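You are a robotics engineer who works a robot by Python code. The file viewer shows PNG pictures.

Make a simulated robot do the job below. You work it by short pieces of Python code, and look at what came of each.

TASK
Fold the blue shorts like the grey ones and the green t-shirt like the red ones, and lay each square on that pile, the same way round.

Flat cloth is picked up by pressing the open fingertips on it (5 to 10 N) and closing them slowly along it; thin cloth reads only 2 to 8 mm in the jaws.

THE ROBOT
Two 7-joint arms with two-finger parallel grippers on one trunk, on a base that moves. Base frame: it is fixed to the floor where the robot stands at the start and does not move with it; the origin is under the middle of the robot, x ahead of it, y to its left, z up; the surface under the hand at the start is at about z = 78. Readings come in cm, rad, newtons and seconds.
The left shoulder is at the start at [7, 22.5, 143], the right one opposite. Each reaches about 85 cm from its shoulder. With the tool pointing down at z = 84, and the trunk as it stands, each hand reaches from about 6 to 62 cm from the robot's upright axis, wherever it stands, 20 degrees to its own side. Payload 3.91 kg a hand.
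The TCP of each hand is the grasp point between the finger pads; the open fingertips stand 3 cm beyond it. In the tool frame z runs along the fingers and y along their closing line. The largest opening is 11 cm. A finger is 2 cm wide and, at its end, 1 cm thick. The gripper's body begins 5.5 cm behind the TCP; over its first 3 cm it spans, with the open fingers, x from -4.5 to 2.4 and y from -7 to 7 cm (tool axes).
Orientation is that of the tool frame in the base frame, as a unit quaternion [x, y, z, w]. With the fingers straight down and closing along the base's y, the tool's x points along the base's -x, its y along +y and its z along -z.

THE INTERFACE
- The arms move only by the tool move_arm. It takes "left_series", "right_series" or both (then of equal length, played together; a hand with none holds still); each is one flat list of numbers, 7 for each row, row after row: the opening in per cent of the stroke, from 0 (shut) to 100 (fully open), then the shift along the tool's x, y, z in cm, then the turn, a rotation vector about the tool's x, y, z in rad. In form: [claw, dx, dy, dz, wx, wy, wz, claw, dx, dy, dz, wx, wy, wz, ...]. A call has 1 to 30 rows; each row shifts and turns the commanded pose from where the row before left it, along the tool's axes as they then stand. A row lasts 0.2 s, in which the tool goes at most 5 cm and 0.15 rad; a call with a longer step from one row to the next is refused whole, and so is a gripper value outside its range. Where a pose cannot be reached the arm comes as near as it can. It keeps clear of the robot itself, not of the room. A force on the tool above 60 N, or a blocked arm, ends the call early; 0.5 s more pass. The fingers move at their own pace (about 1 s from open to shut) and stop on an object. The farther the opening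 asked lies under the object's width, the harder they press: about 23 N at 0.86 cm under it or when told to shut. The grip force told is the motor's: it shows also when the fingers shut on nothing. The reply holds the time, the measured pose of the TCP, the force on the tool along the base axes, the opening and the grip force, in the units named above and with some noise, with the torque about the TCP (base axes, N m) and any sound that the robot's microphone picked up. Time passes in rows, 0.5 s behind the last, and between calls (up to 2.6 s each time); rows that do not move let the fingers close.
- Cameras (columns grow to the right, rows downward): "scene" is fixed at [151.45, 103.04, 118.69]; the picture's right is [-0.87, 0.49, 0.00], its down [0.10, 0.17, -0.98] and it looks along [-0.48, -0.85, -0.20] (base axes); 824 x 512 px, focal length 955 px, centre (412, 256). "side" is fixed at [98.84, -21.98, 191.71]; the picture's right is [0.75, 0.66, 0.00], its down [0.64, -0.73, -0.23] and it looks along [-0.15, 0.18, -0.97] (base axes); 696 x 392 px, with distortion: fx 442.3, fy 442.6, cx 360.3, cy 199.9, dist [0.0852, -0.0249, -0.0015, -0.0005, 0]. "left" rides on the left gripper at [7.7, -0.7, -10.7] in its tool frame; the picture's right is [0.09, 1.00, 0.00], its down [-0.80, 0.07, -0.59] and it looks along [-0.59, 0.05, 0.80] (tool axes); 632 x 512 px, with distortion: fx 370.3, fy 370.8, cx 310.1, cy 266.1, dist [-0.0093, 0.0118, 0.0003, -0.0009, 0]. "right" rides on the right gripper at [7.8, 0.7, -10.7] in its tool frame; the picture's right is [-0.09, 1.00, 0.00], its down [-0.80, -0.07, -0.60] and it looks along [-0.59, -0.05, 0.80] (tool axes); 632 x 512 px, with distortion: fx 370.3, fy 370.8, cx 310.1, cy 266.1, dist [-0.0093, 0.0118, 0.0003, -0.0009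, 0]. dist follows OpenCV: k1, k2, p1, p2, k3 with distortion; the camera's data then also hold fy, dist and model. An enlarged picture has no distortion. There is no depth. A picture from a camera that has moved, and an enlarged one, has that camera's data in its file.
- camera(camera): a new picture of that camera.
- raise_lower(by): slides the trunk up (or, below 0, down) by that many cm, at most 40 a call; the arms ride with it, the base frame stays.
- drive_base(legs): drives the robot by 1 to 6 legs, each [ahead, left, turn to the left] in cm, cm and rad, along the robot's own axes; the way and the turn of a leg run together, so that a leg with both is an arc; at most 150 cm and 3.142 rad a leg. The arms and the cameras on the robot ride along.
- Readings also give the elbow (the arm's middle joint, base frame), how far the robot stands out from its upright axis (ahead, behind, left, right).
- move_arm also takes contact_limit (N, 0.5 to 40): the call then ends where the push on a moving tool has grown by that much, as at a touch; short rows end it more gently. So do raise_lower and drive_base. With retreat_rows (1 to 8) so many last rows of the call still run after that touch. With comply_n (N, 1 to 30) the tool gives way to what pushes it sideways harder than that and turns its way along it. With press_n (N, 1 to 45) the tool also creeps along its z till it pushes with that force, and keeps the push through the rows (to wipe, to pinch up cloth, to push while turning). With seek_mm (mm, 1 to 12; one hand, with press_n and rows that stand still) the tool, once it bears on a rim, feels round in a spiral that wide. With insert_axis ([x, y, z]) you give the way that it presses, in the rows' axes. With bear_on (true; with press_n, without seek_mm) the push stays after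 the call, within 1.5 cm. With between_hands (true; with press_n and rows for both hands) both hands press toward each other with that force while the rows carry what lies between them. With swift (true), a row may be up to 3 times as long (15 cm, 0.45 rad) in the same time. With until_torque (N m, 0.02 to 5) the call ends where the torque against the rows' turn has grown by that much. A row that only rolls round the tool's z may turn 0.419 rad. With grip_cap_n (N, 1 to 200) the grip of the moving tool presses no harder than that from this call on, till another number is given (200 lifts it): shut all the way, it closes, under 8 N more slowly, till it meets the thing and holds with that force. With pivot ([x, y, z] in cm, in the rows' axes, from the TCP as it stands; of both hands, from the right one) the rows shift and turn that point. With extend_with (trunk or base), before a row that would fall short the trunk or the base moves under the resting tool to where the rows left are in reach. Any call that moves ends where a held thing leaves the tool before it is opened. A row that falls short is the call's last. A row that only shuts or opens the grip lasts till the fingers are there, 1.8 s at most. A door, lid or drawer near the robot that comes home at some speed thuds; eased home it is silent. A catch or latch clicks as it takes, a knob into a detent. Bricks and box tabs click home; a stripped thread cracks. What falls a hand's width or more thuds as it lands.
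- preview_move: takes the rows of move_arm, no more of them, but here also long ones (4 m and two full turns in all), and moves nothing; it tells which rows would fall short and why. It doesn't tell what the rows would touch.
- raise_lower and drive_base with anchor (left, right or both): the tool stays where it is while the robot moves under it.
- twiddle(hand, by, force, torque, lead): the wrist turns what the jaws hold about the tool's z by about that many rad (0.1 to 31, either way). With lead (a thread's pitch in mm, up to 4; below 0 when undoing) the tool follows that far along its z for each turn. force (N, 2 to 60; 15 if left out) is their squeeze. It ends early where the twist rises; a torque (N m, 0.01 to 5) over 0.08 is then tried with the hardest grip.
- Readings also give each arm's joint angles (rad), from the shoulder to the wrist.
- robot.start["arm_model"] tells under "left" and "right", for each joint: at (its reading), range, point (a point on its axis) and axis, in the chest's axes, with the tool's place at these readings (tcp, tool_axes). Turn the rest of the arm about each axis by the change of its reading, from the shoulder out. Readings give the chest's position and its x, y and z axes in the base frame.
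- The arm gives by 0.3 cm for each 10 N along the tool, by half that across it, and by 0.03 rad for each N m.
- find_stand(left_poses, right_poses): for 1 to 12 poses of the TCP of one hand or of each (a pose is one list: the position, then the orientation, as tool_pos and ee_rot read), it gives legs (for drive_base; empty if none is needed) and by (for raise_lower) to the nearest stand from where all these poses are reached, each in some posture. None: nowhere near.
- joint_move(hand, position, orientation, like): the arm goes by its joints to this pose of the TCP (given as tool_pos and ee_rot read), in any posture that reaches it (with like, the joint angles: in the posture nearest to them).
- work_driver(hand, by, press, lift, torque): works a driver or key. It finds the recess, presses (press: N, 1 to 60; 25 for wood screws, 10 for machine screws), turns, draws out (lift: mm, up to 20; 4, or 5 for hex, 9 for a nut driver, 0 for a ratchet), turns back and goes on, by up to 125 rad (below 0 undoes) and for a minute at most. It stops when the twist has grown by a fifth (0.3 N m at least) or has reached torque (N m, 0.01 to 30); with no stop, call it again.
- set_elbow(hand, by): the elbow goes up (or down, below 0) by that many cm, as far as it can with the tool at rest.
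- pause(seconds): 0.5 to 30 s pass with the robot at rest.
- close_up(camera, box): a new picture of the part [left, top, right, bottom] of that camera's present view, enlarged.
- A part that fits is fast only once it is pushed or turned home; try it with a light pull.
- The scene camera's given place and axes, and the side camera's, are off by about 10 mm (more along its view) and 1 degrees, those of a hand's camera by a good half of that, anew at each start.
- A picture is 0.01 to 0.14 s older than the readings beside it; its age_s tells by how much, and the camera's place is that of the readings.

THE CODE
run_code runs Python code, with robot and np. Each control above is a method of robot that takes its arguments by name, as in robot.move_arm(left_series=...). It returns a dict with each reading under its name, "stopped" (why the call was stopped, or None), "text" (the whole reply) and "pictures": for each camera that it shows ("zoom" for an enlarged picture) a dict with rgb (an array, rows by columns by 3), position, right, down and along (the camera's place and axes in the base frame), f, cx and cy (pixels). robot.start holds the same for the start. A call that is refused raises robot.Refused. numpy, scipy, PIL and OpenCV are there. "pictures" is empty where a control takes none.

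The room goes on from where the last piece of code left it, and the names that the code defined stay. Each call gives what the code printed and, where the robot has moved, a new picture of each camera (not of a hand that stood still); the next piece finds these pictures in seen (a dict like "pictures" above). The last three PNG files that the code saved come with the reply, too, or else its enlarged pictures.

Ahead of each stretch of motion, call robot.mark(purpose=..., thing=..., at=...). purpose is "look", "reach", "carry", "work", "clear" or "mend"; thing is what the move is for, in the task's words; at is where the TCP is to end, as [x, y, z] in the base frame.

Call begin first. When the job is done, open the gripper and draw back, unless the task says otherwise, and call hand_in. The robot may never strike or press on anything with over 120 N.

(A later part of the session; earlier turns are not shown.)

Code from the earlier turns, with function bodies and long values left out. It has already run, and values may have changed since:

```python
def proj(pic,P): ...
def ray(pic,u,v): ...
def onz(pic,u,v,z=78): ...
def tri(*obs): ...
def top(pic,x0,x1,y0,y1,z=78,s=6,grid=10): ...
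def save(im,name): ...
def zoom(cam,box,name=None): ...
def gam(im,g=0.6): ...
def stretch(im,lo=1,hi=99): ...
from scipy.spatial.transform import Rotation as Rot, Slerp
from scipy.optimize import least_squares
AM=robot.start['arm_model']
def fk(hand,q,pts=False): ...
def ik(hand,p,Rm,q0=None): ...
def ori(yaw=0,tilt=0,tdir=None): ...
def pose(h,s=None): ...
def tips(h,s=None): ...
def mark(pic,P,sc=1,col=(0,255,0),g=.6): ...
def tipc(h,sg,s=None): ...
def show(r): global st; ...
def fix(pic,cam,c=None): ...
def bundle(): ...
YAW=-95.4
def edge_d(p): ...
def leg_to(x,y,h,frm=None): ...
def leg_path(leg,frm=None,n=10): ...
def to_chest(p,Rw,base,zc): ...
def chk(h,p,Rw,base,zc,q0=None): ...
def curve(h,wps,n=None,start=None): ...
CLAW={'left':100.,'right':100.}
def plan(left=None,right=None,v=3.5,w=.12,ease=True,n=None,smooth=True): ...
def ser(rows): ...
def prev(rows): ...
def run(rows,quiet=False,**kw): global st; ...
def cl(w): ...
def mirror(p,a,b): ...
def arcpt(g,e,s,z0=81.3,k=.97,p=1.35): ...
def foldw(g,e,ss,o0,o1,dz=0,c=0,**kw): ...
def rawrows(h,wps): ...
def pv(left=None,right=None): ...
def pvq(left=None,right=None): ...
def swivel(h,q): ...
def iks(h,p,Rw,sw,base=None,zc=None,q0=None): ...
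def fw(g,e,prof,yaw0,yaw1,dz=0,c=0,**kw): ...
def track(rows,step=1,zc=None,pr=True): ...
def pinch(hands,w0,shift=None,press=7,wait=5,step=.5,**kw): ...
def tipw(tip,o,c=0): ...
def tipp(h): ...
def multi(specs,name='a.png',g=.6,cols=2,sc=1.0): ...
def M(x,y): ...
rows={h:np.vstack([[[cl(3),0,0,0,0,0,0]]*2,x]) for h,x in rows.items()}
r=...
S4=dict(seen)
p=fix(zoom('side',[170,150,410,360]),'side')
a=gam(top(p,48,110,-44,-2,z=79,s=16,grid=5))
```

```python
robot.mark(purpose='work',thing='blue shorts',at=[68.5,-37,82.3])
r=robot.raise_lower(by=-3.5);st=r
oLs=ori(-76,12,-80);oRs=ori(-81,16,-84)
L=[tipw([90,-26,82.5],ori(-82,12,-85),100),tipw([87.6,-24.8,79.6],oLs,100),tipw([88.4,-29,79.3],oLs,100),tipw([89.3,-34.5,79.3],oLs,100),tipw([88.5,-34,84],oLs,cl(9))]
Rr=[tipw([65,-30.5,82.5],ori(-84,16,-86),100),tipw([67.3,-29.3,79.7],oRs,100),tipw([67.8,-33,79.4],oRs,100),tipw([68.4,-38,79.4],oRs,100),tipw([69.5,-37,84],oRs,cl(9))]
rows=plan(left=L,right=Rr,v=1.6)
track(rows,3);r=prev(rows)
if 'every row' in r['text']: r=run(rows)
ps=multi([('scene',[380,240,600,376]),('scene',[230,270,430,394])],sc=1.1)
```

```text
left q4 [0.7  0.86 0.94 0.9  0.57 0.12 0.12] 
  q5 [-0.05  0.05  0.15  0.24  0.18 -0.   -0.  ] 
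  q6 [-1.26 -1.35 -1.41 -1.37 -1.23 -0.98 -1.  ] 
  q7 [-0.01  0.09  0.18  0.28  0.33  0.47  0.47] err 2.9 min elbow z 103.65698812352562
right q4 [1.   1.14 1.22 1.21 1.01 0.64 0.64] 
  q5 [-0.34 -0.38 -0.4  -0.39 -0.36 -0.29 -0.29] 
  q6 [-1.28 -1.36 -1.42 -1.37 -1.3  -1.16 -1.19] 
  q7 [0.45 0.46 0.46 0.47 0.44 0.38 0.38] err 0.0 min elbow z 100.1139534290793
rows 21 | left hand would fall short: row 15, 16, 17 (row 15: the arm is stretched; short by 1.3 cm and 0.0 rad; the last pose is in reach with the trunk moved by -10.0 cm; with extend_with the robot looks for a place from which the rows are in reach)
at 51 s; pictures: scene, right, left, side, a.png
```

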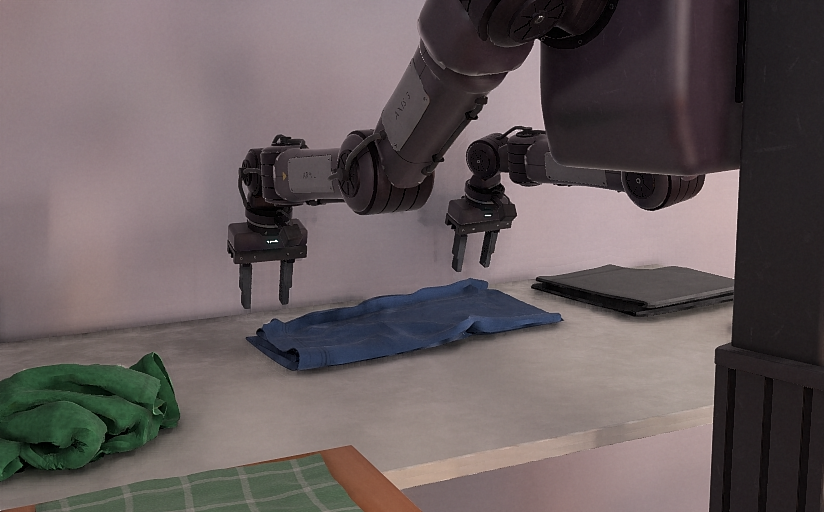

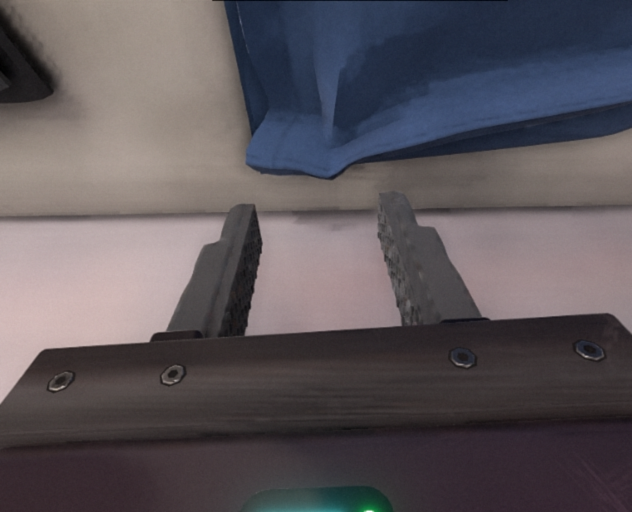

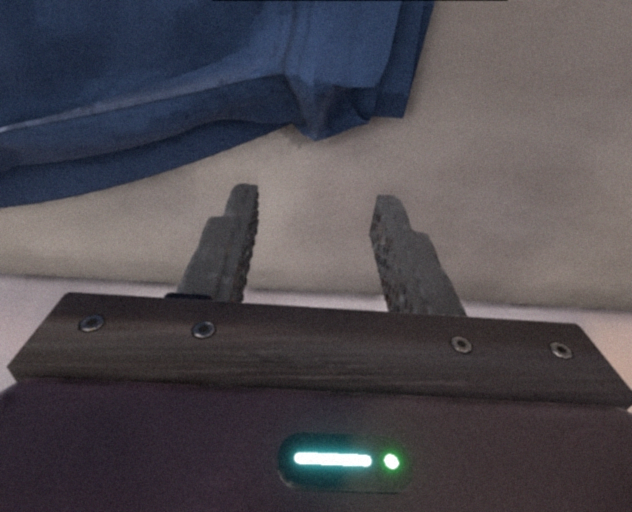

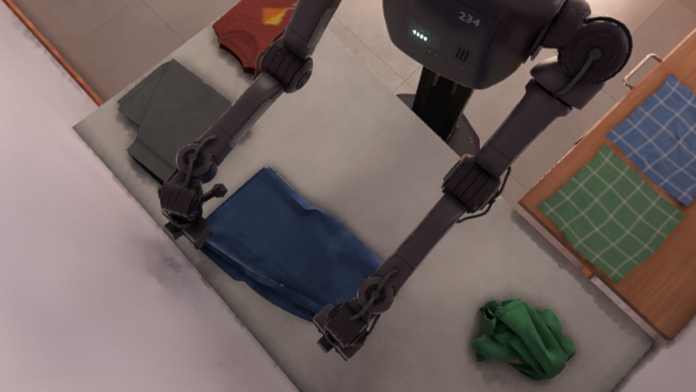

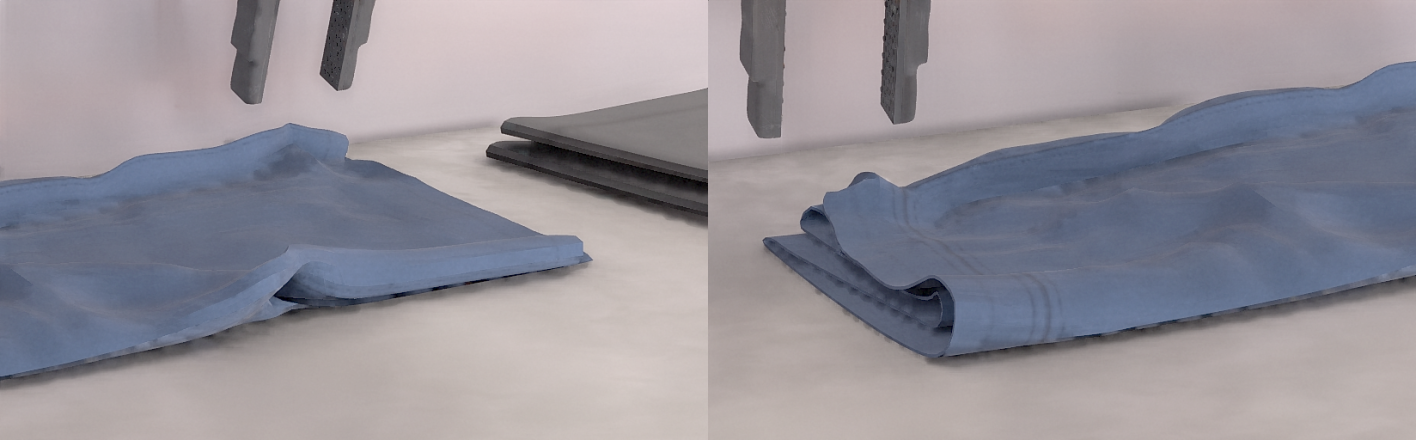

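```python
L=[tipw([94,-25.5,83],ori(-82,16,-90),100),tipw([91.5,-23.3,79.9],ori(-78,18,-90),100),tipw([92.2,-27.5,79.5],ori(-78,20,-90),100),tipw([93,-33.3,79.5],ori(-78,24,-90),100),tipw([92,-33,84],ori(-80,24,-90),cl(9))]
Rr=[tipw([65,-30.5,82.8],ori(-84,16,-86),100),tipw([67.3,-29.3,79.7],oRs,100),tipw([67.8,-33,79.4],oRs,100),tipw([68.4,-38,79.4],oRs,100),tipw([69.5,-37,84],oRs,cl(9))]
rows=plan(left=L,right=Rr,v=1.6)
r=prev(rows)
if 'every row' in r['text']: r=run(rows)
ps=multi([('scene',[380,240,600,376]),('scene',[230,270,430,394])],sc=1.1)
```

```text
rows 20 | every row is in reach
t 55.9 stopped None base [77.01, 36.63, -1.394] chest z 125.95
  left [ 92.03 -31.77  86.69] z [ 0.   -0.41 -0.91] y [ 0.98  0.16 -0.07] F [-1.   0.8 -1.1] w 8.96 g 0.1 elb [97.1, 12.2, 105.4]
  right [ 69.38 -36.12  86.73] z [ 0.03 -0.27 -0.96] y [ 0.99  0.15 -0.01] F [-0.9  0.2 -2.1] w 8.99 g 0.1 elb [58.7, 3.8, 105.9]
  >> left joints allow a turn about the tool's z of: [5.76, -0.175] | right joints allow a turn about the tool's z of: [5.411, -5.585] | stops so far: 1
at 56 s; pictures: scene, right, left, side, a.png
```

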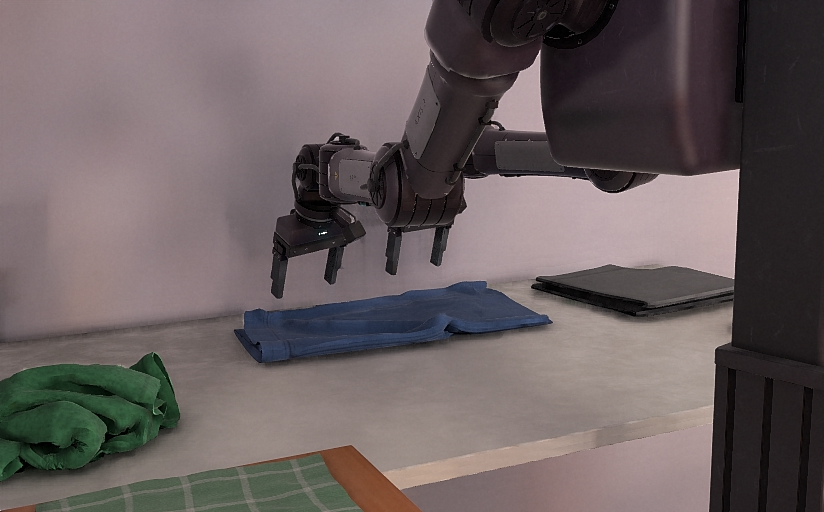

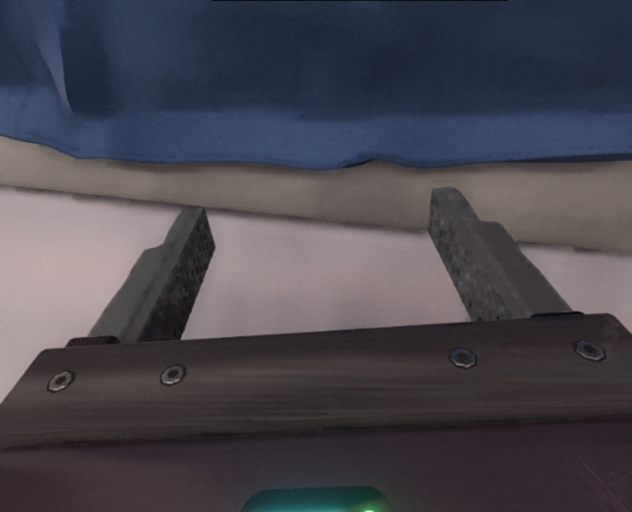

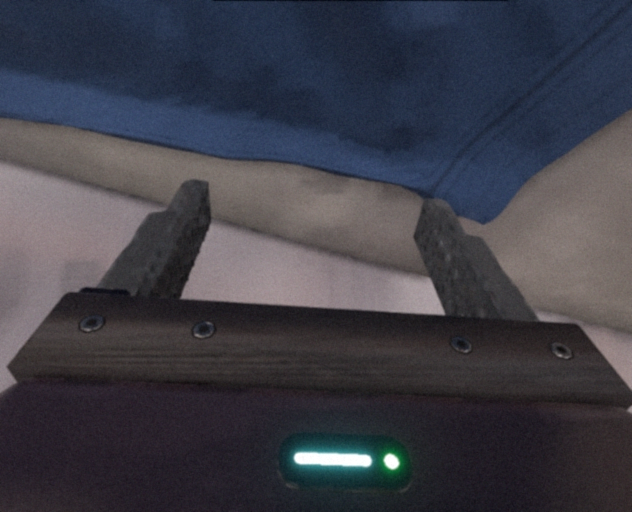

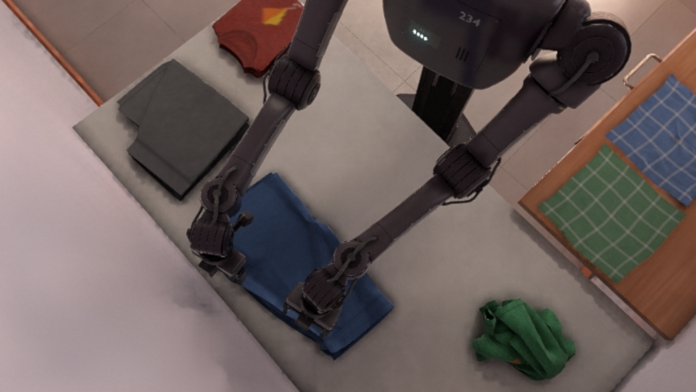

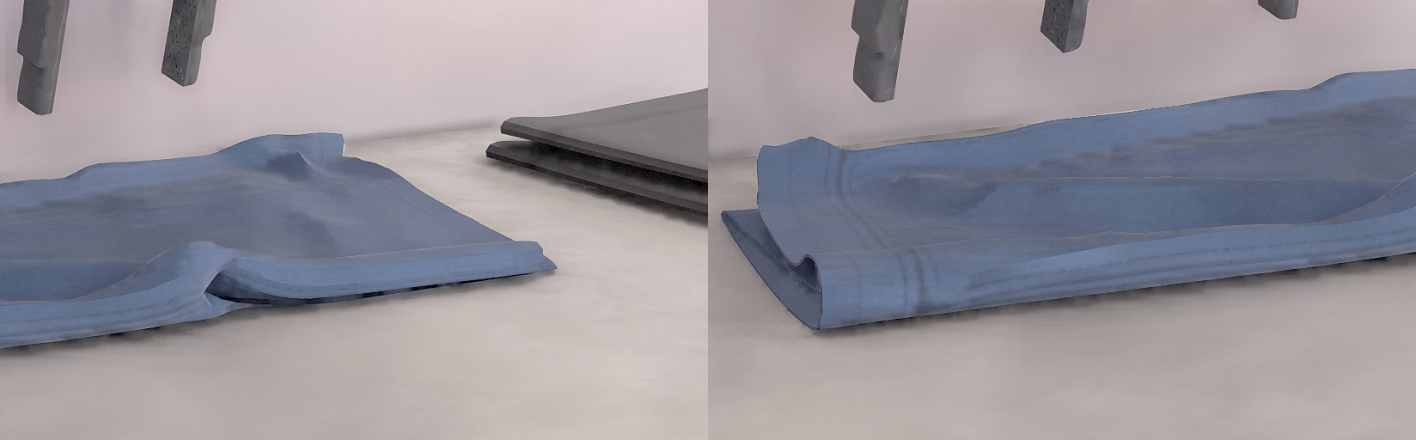

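```python
S5=dict(seen)
p=fix(zoom('side',[190,160,410,370]),'side')
save(gam(top(p,50,112,-46,-8,z=79,s=16,grid=5)),'a.png')
a=gam(top(fix(S5['right'],'right'),50,112,-46,-22,z=79,s=16,grid=5));b=gam(top(fix(S5['left'],'left'),50,112,-46,-22,z=79,s=16,grid=5))
save(np.vstack([a,b]),'b.png')
ps=multi([('scene',[222,295,332,370]),('side',[310,280,420,365])],name='c.png',sc=1.1)
```

```text
at 56 s; pictures: a.png, b.png, c.png
```

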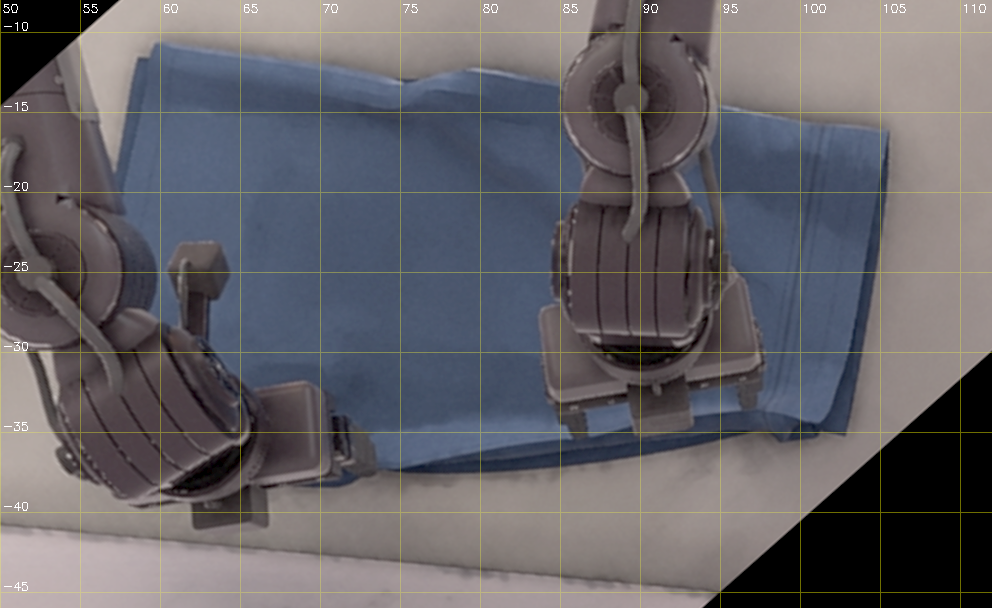

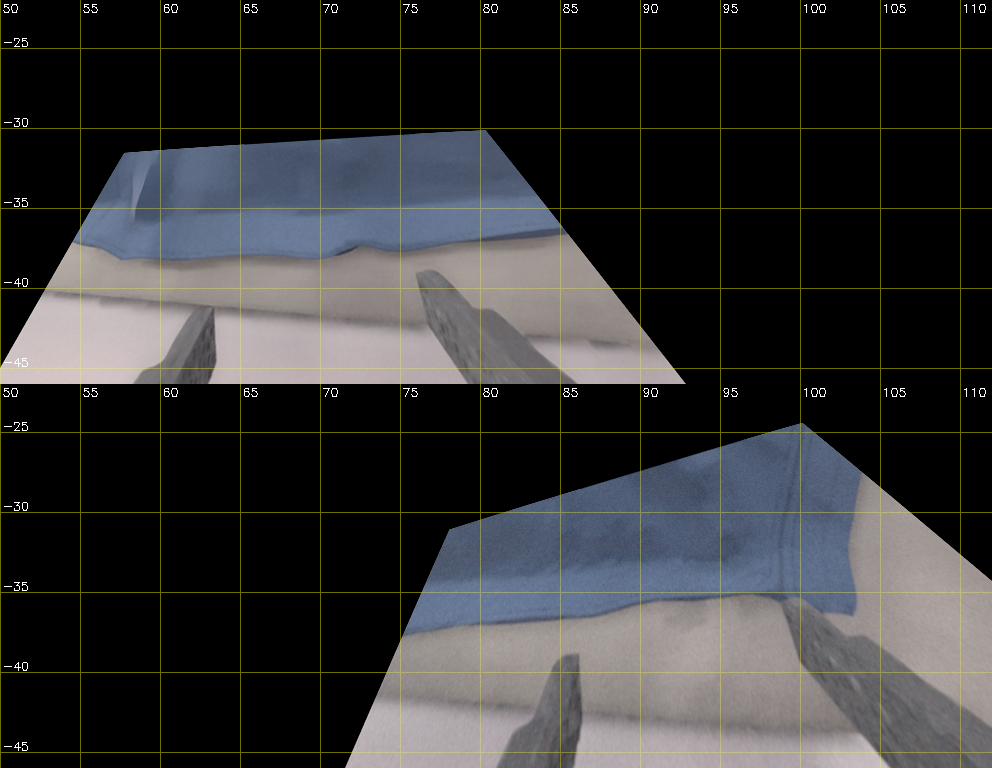

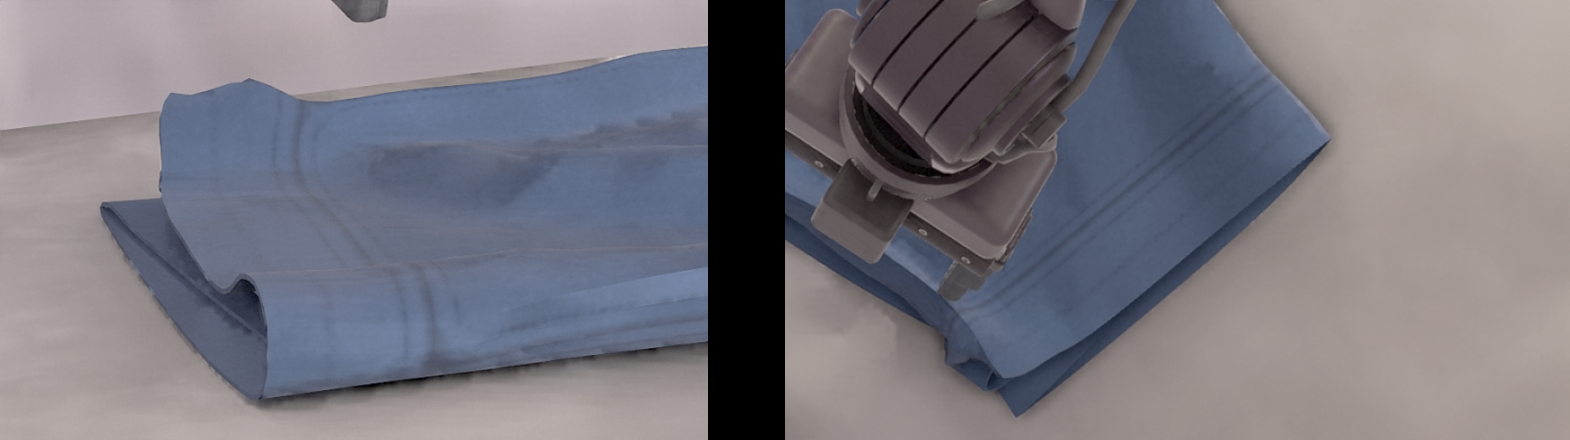

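```python
robot.mark(purpose='reach',thing='blue shorts',at=[75.5,-34.5,81.7])
oN=ori(-99.6,8);oF=ori(-99.6,11)
L=[tipw([84,-19,85],ori(-92,14,-96),cl(8)),tipw([78.9,-14.8,82],oN,cl(7))]
Rr=[tipw([72.5,-36,84],ori(-91,14,-93),cl(8)),tipw([75.5,-35,81.6],oF,cl(7))]
rows=plan(left=L,right=Rr,v=2.5)
track(rows,2);r=prev(rows)
if 'every row' in r['text']: r=run(rows)
```

```text
left q4 [0.87 1.11 1.26 1.35 1.36 1.3 ] 
  q5 [0.13 0.14 0.14 0.14 0.12 0.11] 
  q6 [-1.2  -1.36 -1.47 -1.56 -1.61 -1.61] 
  q7 [0.22 0.2  0.19 0.2  0.2  0.19] err 0.0 min elbow z 99.63550119786086
right q4 [0.8  0.79 0.78 0.77 0.68 0.56] 
  q5 [-0.31 -0.28 -0.24 -0.2  -0.13 -0.08] 
  q6 [-1.31 -1.32 -1.34 -1.35 -1.34 -1.3 ] 
  q7 [0.41 0.45 0.48 0.52 0.58 0.63] err 0.0 min elbow z 106.55488903105419
rows 11 | every row is in reach
t 59.7 stopped stopped in row 9 (left hand): the arm was blocked (arm near the robot's body); the commanded pose is now the measured one base [77.01, 36.63, -1.394] chest z 125.95
  left [ 83.92 -18.07  87.8 ] z [-0.03 -0.24 -0.97] y [ 1.   -0.05 -0.02] F [-0.5  0.5 -0.9] w 7.5 g 0.1 elb [97.5, 17.6, 100.9]
  right [ 72.73 -35.27  86.85] z [-0.01 -0.24 -0.97] y [ 1.   -0.03 -0.  ] F [-0.9  0.6 -1.5] w 7.5 g 0.0 elb [60.7, 3.6, 106.5]
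  >> left joints allow a turn about the tool's z of: [5.934, -0.524] | right joints allow a turn about the tool's z of: [4.014, -4.712] | stops so far: 2 | stopped in row 9 (left hand): the arm was blocked (arm near the robot's body); the commanded pose is now the measured one
at 60 s; pictures: scene, right, left, side
```

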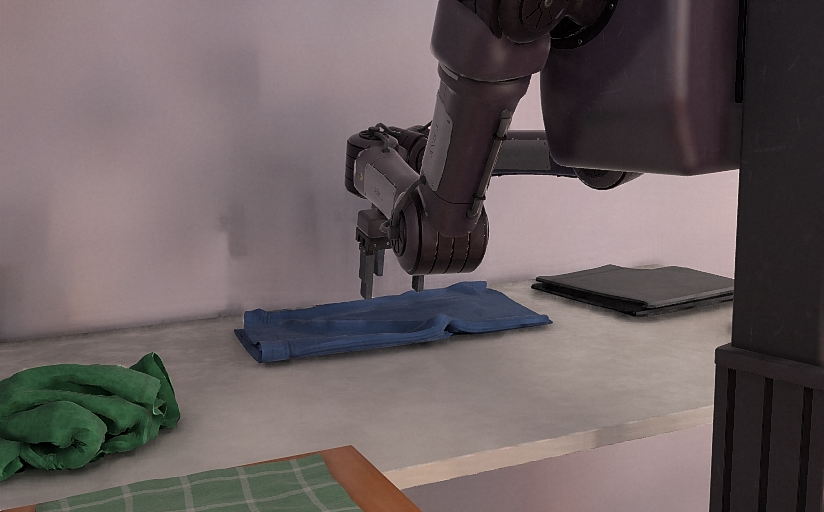

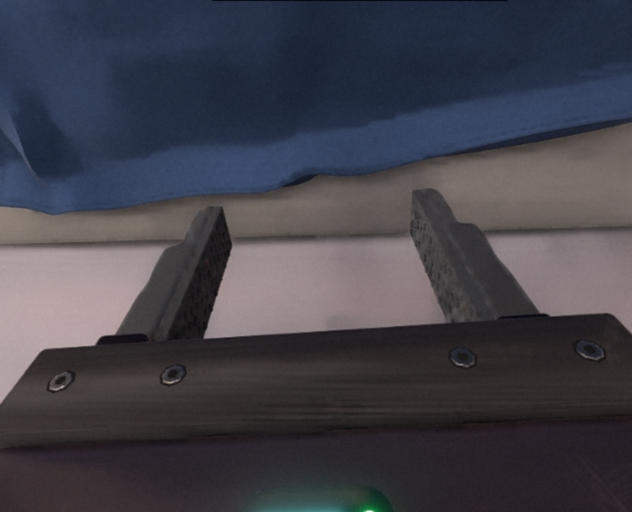

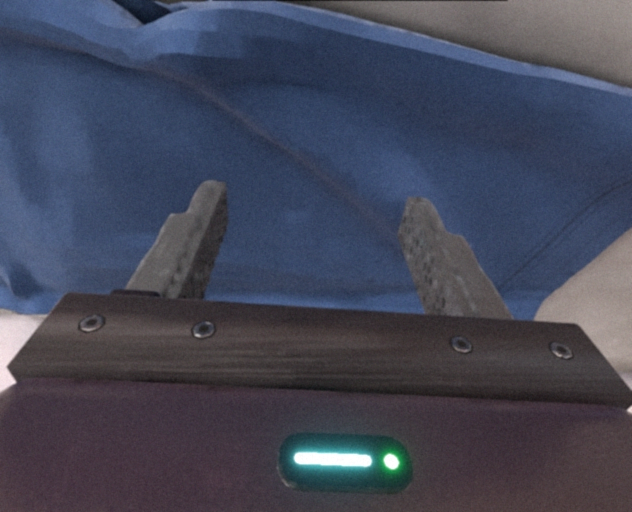

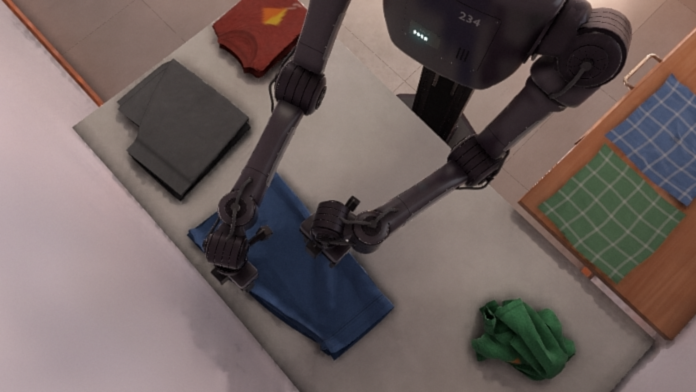

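```python
print(st['left_joint angles'],st['right_joint angles'])
for h in CLAW: CLAW[h]=cl(st[h+'_grip_width'])
q=np.array(st['left_joint angles']);print(fk('left',q,True)[2][3],swivel('left',q))
def ikc(h,p,Rw,cost,q0=None,base=None,zc=None):
    base=st['robot x, y, heading'] if base is None else base;zc=st['chest position'][2] if zc is None else zc
    pc,Rm=to_chest(p,Rw,base,zc);rg=np.array(AM[h]['range']);q0=np.array(st[h+'_joint angles'] if q0 is None else q0)
    def f(q):
        T,A=fk(h,q);return np.r_[T-pc,20*Rot.from_matrix(A@Rm.T).as_rotvec(),cost(q),.005*(q-q0)]
    r=least_squares(f,np.clip(q0,rg[:,0]+.03,rg[:,1]-.03),bounds=(rg[:,0]+.02,rg[:,1]-.02),max_nfev=100)
    return r.x,round(float(np.linalg.norm(r.fun[:6])),1),fk(h,r.x,True)[2][3]
for o in(oN,ori(-99.6,0),ori(-99.6,16),ori(-99.6,25)):
  for q5 in(-1,-.5,0,.5,1):
    q,e,el=ikc('left',tipw([78.9,-14.8,78.6],o)[0],o,lambda q:.5*(q[4]-q5));print(q,e,el)
```

```text
[0.492, -0.164, -0.365, 1.292, -0.89, -1.562, 1.073] [0.801, -0.01, -0.185, 0.815, -0.185, -1.372, 0.539]
[ 22.34  16.94 -25.04] 8.47148141917998
[ 0.56 -0.16 -0.57  1.05 -1.   -1.4   1.24] 0.0 [ 23.92  16.6  -23.9 ]
[ 0.43 -0.19 -0.54  1.18 -0.5  -1.5   0.73] 0.0 [ 20.42  15.83 -25.88]
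[ 0.37 -0.22 -0.59  1.22 -0.   -1.52  0.28] 0.0 [ 18.9   15.02 -26.41]
[ 0.37 -0.27 -0.64  1.18  0.5  -1.5  -0.16] 0.0 [ 18.58  13.28 -26.  ]
[ 0.39 -0.38 -0.6   1.08  0.93 -1.43 -0.59] 0.0 [ 18.82  10.34 -24.64]
[ 0.64 -0.27 -0.43  0.85 -1.   -1.5   1.15] 0.0 [ 25.4   13.75 -21.82]
[ 0.51 -0.28 -0.44  1.01 -0.5  -1.59  0.68] 0.0 [ 22.27  13.39 -24.02]
[ 0.46 -0.29 -0.52  1.06 -0.   -1.61  0.25] 0.0 [ 21.04  12.93 -24.6 ]
[ 0.48 -0.34 -0.58  1.01  0.5  -1.59 -0.18] 0.0 [ 21.08  11.62 -24.02]
[ 0.5  -0.38 -0.59  0.94  0.76 -1.56 -0.42] 0.0 [ 21.44  10.36 -23.18]
[ 0.59 -0.01 -0.81  1.2  -1.   -1.22  1.44] 0.0 [ 24.64  20.83 -24.05]
[ 0.39 -0.08 -0.66  1.31 -0.5  -1.38  0.83] 0.0 [ 19.52  19.06 -26.95]
[ 0.31 -0.13 -0.67  1.35 -0.   -1.4   0.34] 0.0 [ 17.2   17.47 -27.69]
[ 0.27 -0.22 -0.67  1.31  0.5  -1.38 -0.15] 0.0 [ 16.11  14.79 -27.46]
[ 0.26 -0.38 -0.57  1.23  0.92 -1.27 -0.64] 0.0 [ 15.43  10.37 -26.04]
[ 0.98  0.18 -1.48  1.34 -0.93 -0.81  2.02] 0.0 [ 31.66  25.89 -16.43]
[ 0.43  0.1  -0.88  1.42 -0.5  -1.21  1.05] 0.0 [ 20.57  23.87 -26.63]
[ 0.27 -0.01 -0.78  1.45 -0.   -1.26  0.45] 0.0 [ 16.22  20.93 -28.45]
[ 0.17 -0.17 -0.7   1.42  0.5  -1.21 -0.14] 0.0 [ 13.29  16.2  -28.62]
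[ 0.1  -0.38 -0.54  1.37  0.81 -1.08 -0.63] 0.0 [ 11.25  10.43 -27.11]
at 60 s; pictures: none, as the robot has not moved
```

```python
def track(rows,step=1,zc=None,pr=True):
    res={}
    for h,x in rows.items():
        p,R=pose(h);q=np.array(st[h+'_joint angles']);Q=[]
        for row in x:
            p=p+R.apply(row[1:4]);R=R*Rot.from_rotvec(row[4:7])
            er,q,el=chk(h,p,R,st['robot x, y, heading'],st['chest position'][2] if zc is None else zc,q);e=fk(h,q,True)[2][3];Q.append(np.r_[q,er,el[2],e[0],abs(e[1])])
        res[h]=A=np.array(Q)
        if pr: print(h,'q4',A[::step,3],'\n  q5',A[::step,4],'\n  q6',A[::step,5],'\n  q7',A[::step,6],'\n  elbF',A[::step,9].round(0),'elbL',A[::step,10].round(0),'err',A[:,7].max(),'min elbow z',A[:,8].min().round(1))
    return res
oN=ori(-99.6,20);oF=ori(-99.6,11)
L=[tipw([82.5,-17.5,84],ori(-95,20,-98),cl(7)),tipw([78.9,-15.2,81.5],oN,cl(7))]
Rr=[tipw([74,-35.6,83],ori(-95,13,-96),cl(7)),tipw([75.5,-35,81.3],oF,cl(7))]
rows=plan(left=L,right=Rr,v=1.5,w=.06)
track(rows,2);r=prev(rows)
if 'every row' in r['text']: r=run(rows)
```

```text
left q4 [1.29 1.39 1.39 1.38] 
  q5 [-0.88 -0.83 -0.8  -0.77] 
  q6 [-1.51 -1.41 -1.38 -1.35] 
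  q7 [1.08 1.12 1.13 1.14] 
  elbF [22. 21. 21. 21.] elbL [18. 20. 21. 21.] err 0.0 min elbow z 99.7
right q4 [0.74 0.68 0.61 0.54] 
  q5 [-0.17 -0.12 -0.09 -0.07] 
  q6 [-1.34 -1.33 -1.31 -1.29] 
  q7 [0.54 0.58 0.61 0.62] 
  elbF [30. 31. 31. 31.] elbL [22. 21. 20. 20.] err 0.0 min elbow z 107.3
rows 7 | every row is in reach
t 62.3 stopped None base [77.01, 36.63, -1.394] chest z 125.95
  left [ 79.07 -14.29  84.38] z [-0.06 -0.34 -0.94] y [ 0.99 -0.16 -0.  ] F [-0.7  0.2  0.6] w 6.91 g 0.1 elb [101.2, 19.7, 99.5]
  right [ 75.51 -34.39  84.18] z [-0.03 -0.19 -0.98] y [ 0.99 -0.17  0.  ] F [-1.4 -0.6 -1.2] w 6.91 g 0.1 elb [62.9, 2.9, 108.1]
  >> left joints allow a turn about the tool's z of: [5.934, -2.269] | right joints allow a turn about the tool's z of: [3.142, -4.363] | stops so far: 2
at 62 s; pictures: scene, right, left, side
```

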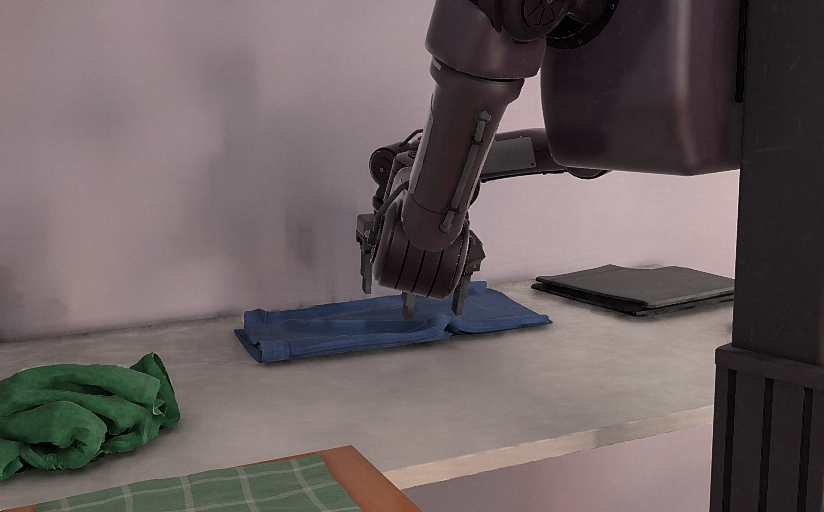

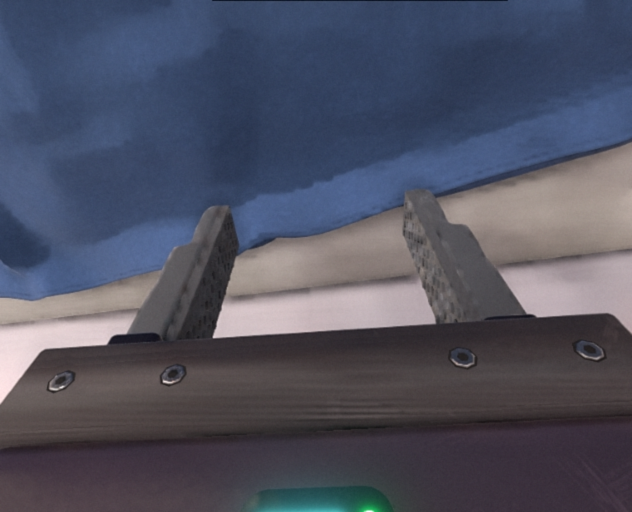

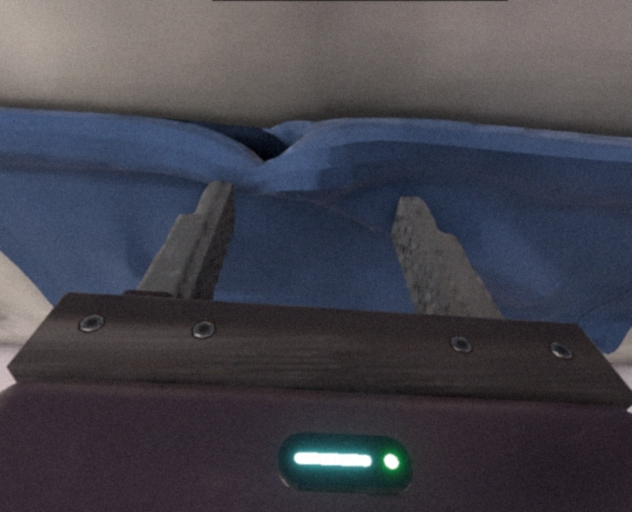

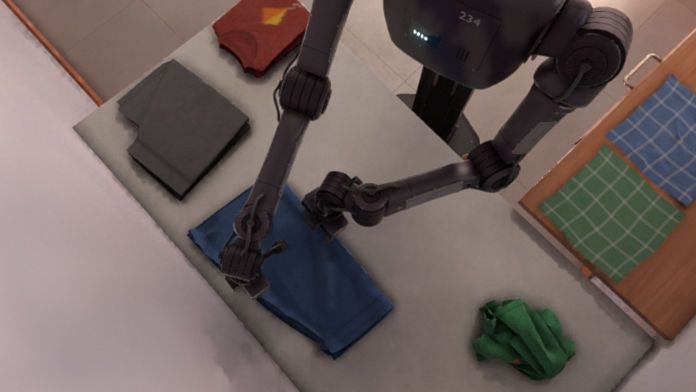

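```python
r=pinch(['left','right'],{'left':7,'right':7},{'left':np.array([0,.2,-1.9]),'right':np.array([0,0,-1.9])},press=8,wait=5)
ps=multi([('left',[170,80,470,323]),('right',[170,110,470,353]),('scene',[360,260,520,360]),('side',[200,170,380,320])],sc=1.0)
```

```text
t 69.9 stopped None base [77.01, 36.63, -1.394] chest z 125.96
  left [ 78.87 -14.71  81.54] z [-0.06 -0.35 -0.94] y [ 0.99 -0.17  0.  ] F [0.1 0.6 9.7] w 0.87 g 21.6 elb [102.2, 18.8, 100.0]
  right [ 75.72 -34.91  81.55] z [-0.03 -0.2  -0.98] y [ 0.99 -0.17  0.  ] F [0.3 0.7 7.3] w 0.87 g 15.1 elb [64.1, 1.3, 110.9]
  >> left joints allow a turn about the tool's z of: [5.934, -1.745] | right joints allow a turn about the tool's z of: [2.793, -3.84] | stops so far: 2
at 70 s; pictures: scene, right, left, side, a.png
```

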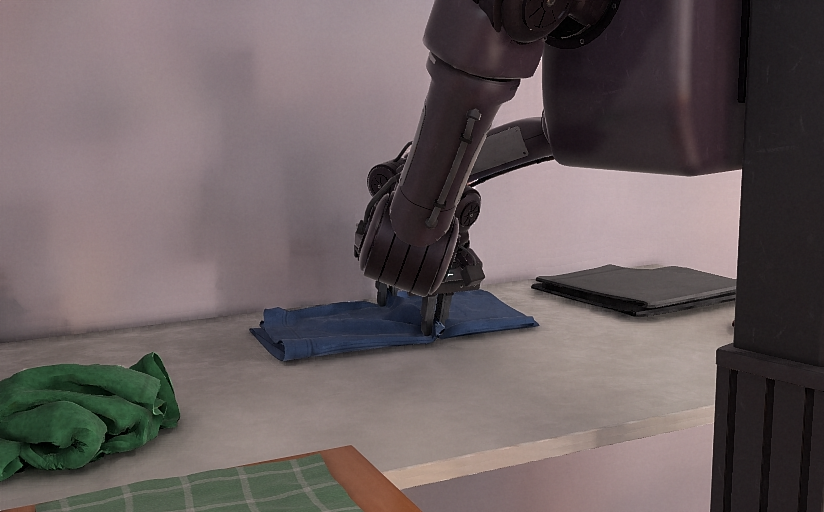

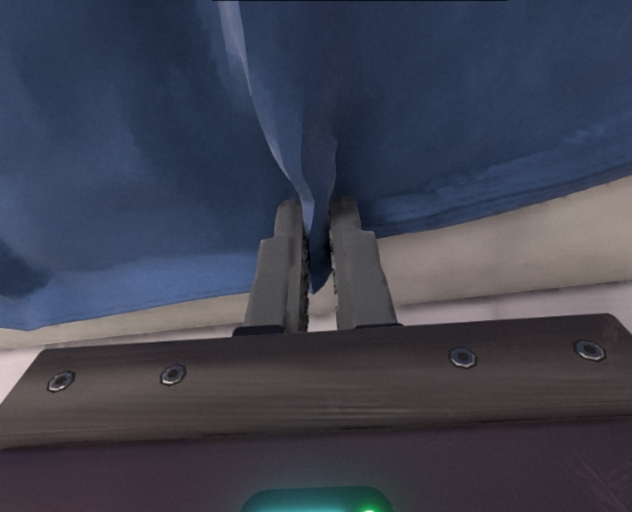

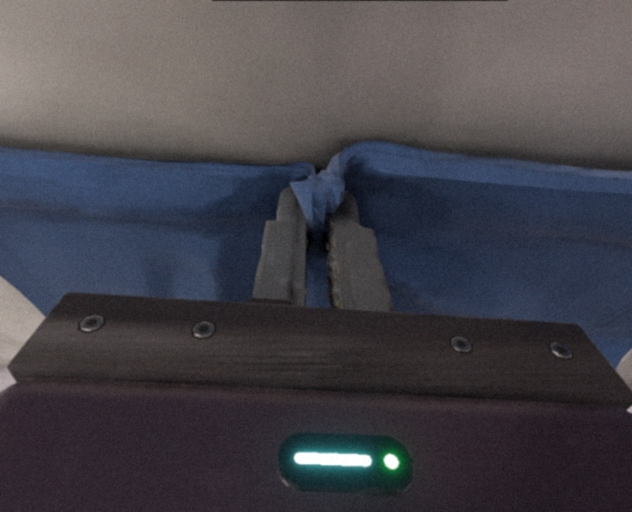

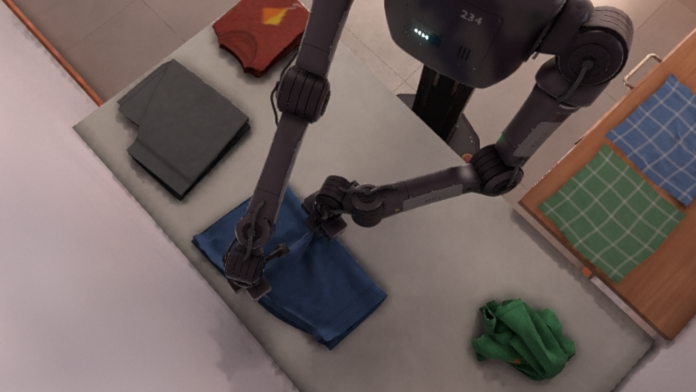

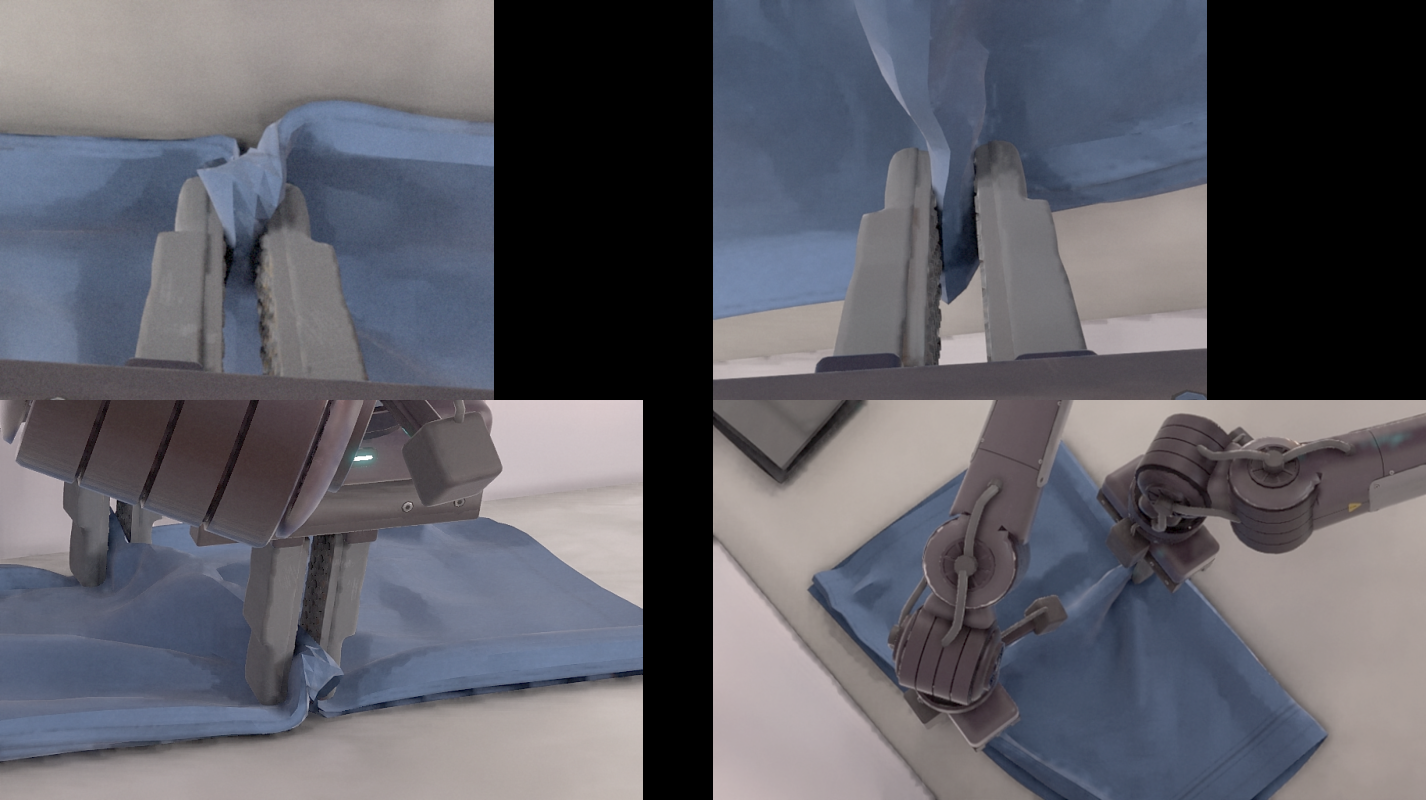

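```python
robot.mark(purpose='work',thing='blue shorts',at=[75.7,-34.9,98])
r=show(robot.raise_lower(by=7))
ps=multi([('scene',[280,230,540,391]),('side',[180,170,400,350])],sc=1.2)
```

```text
t 71.3 stopped None base [77.01, 36.63, -1.394] chest z 132.93
  left [ 78.95 -14.66  87.81] z [-0.05 -0.34 -0.94] y [ 0.99 -0.17  0.01] F [ 0.4 -0.6 -1.6] w 0.81 g 20.6 elb [102.2, 19.0, 106.9]
  right [ 75.57 -34.92  87.73] z [-0.04 -0.19 -0.98] y [ 0.99 -0.17 -0.  ] F [ 0.4  0.3 -4.2] w 0.81 g 14.6 elb [64.2, 1.2, 118.1]
  >> stops so far: 2
at 72 s; pictures: scene, right, left, side, a.png
```

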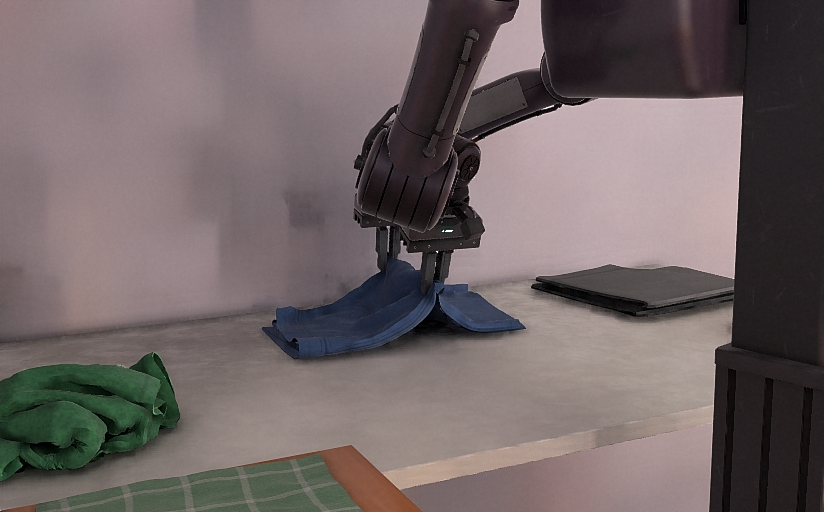

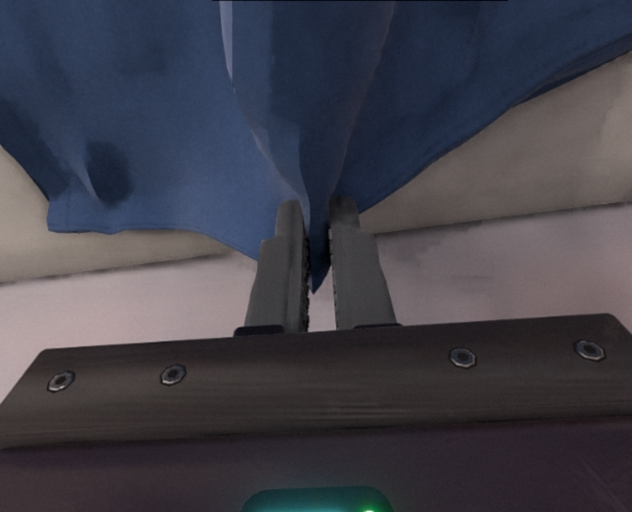

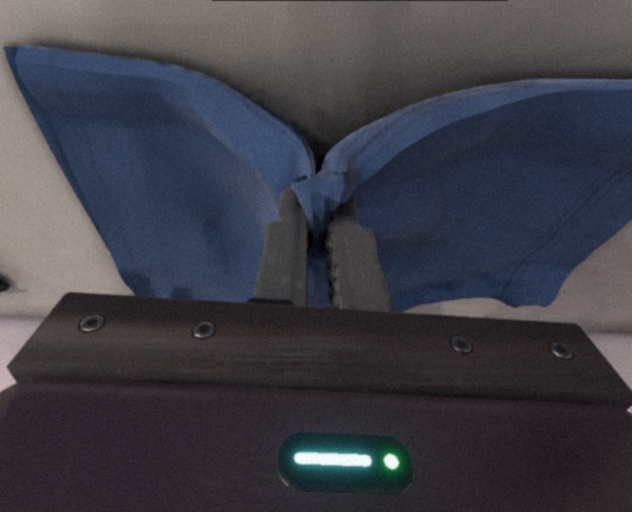

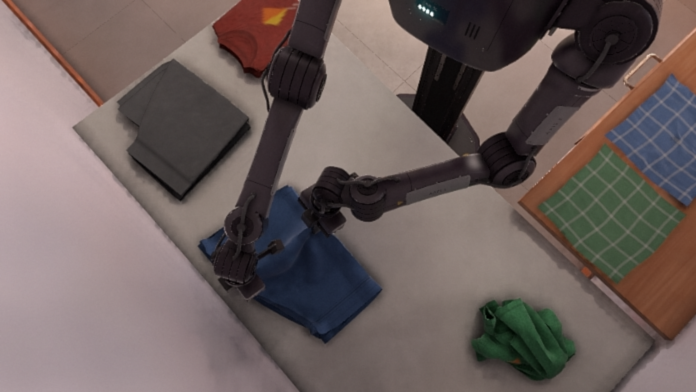

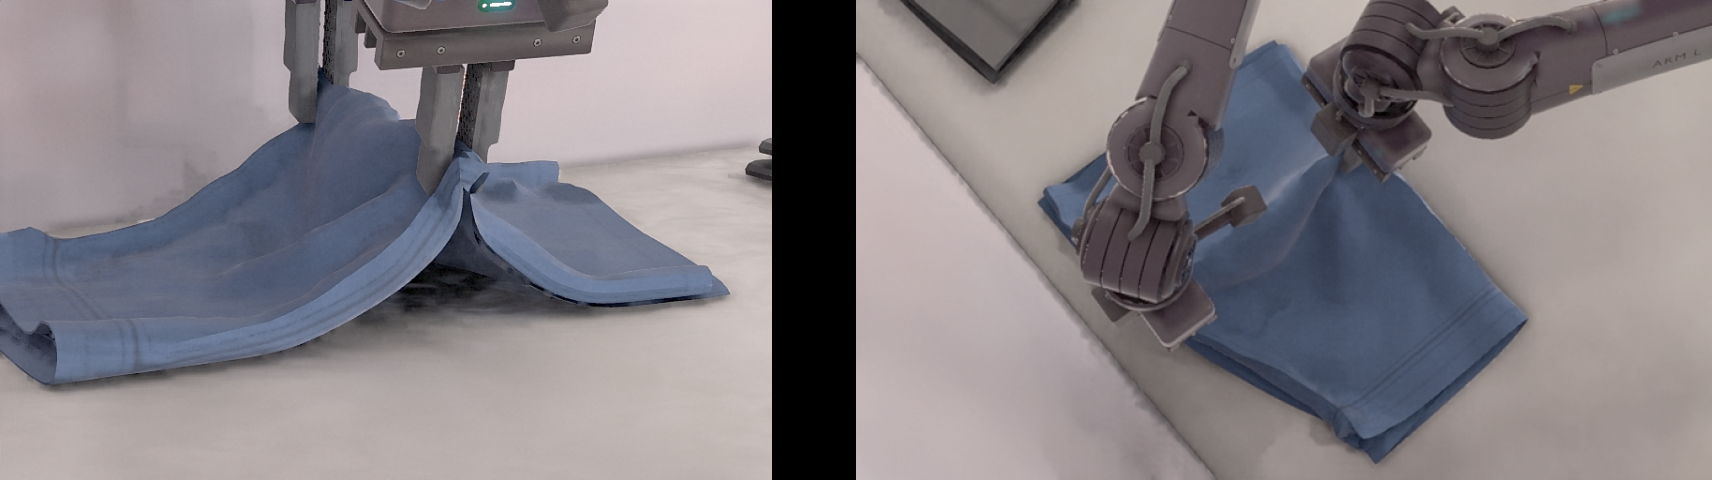

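```python
r=robot.raise_lower(by=11);st=r
def grabframe():
    a,b=tipp('left'),tipp('right');c=(a+b)/2;d=a-b;yaw=np.degrees(np.arctan2(d[1],d[0]));Rz=Rot.from_euler('z',yaw,degrees=True)
    return dict(c=c,yaw=yaw,L=np.linalg.norm(d[:2]),dz=d[2],o={h:Rz.inv()*pose(h)[1] for h in('left','right')})
def pair(G,c,yaw,pitch=0,L=None,claw=0,dz=0):
    """line right->left tip has heading yaw; pitch>0 swings the fingers toward heading yaw-90"""
    L=G['L'] if L is None else L;Rz=Rot.from_euler('z',yaw,degrees=True);Rx=Rot.from_euler('x',-pitch,degrees=True)
    return {h:tipw(np.array(c,float)+Rz.apply([s*L/2,0,s*dz/2]),Rz*Rx*G['o'][h],claw) for h,s in(('left',1),('right',-1))}
def plan2(ps,**kw): return plan(left=[p['left'] for p in ps],right=[p['right'] for p in ps],**kw)
G=grabframe();print(G['c'],G['yaw'],G['L'])
W=[pair(G,[78.5,-23.5,102],72,5),pair(G,[81,-20,107],50,18,G['L']+.3),pair(G,[84,-16.5,109.5],28,30,G['L']+.5),pair(G,[86,-15,110],10.1,35,G['L']+.5)]
print(W[-1]['left'][1].apply([0,0,1]))
rows=plan2(W,v=2.5,w=.1)
track(rows,2);r=prev(rows)
```

```text
[ 77.16 -25.63  95.84] 80.52579158770244 20.022751892577116
[-0.25 -0.59 -0.77]
left q4 [1.34 1.49 1.61 1.72 1.81 1.9  1.99 2.   1.96] 
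  q5 [-0.71 -0.88 -1.03 -1.17 -1.3  -1.37 -1.25 -1.18 -1.15] 
  q6 [-1.28 -1.43 -1.52 -1.56 -1.54 -1.41 -1.22 -1.01 -0.86] 
  q7 [1.11 1.04 0.93 0.8  0.69 0.61 0.44 0.23 0.08] 
  elbF [22. 20. 19. 17. 16. 16. 16. 16. 16.] elbL [22. 21. 21. 22. 23. 26. 32. 35. 37.] err 0.0 min elbow z 115.5
right q4 [0.41 0.85 1.12 1.35 1.54 1.71 1.84 1.9  1.92] 
  q5 [-0.05 -0.02  0.05  0.13  0.24  0.37  0.53  0.69  0.75] 
  q6 [-1.19 -1.41 -1.49 -1.53 -1.54 -1.52 -1.51 -1.58 -1.67] 
  q7 [0.64 0.69 0.76 0.85 0.97 1.13 1.35 1.68 1.96] 
  elbF [32. 29. 26. 23. 20. 17. 16. 19. 22.] elbL [19. 20. 20. 20. 21. 23. 27. 32. 34.] err 0.0 min elbow z 115.6
rows 17 | every row is in reach
at 77 s; pictures: scene, right, left, side
```

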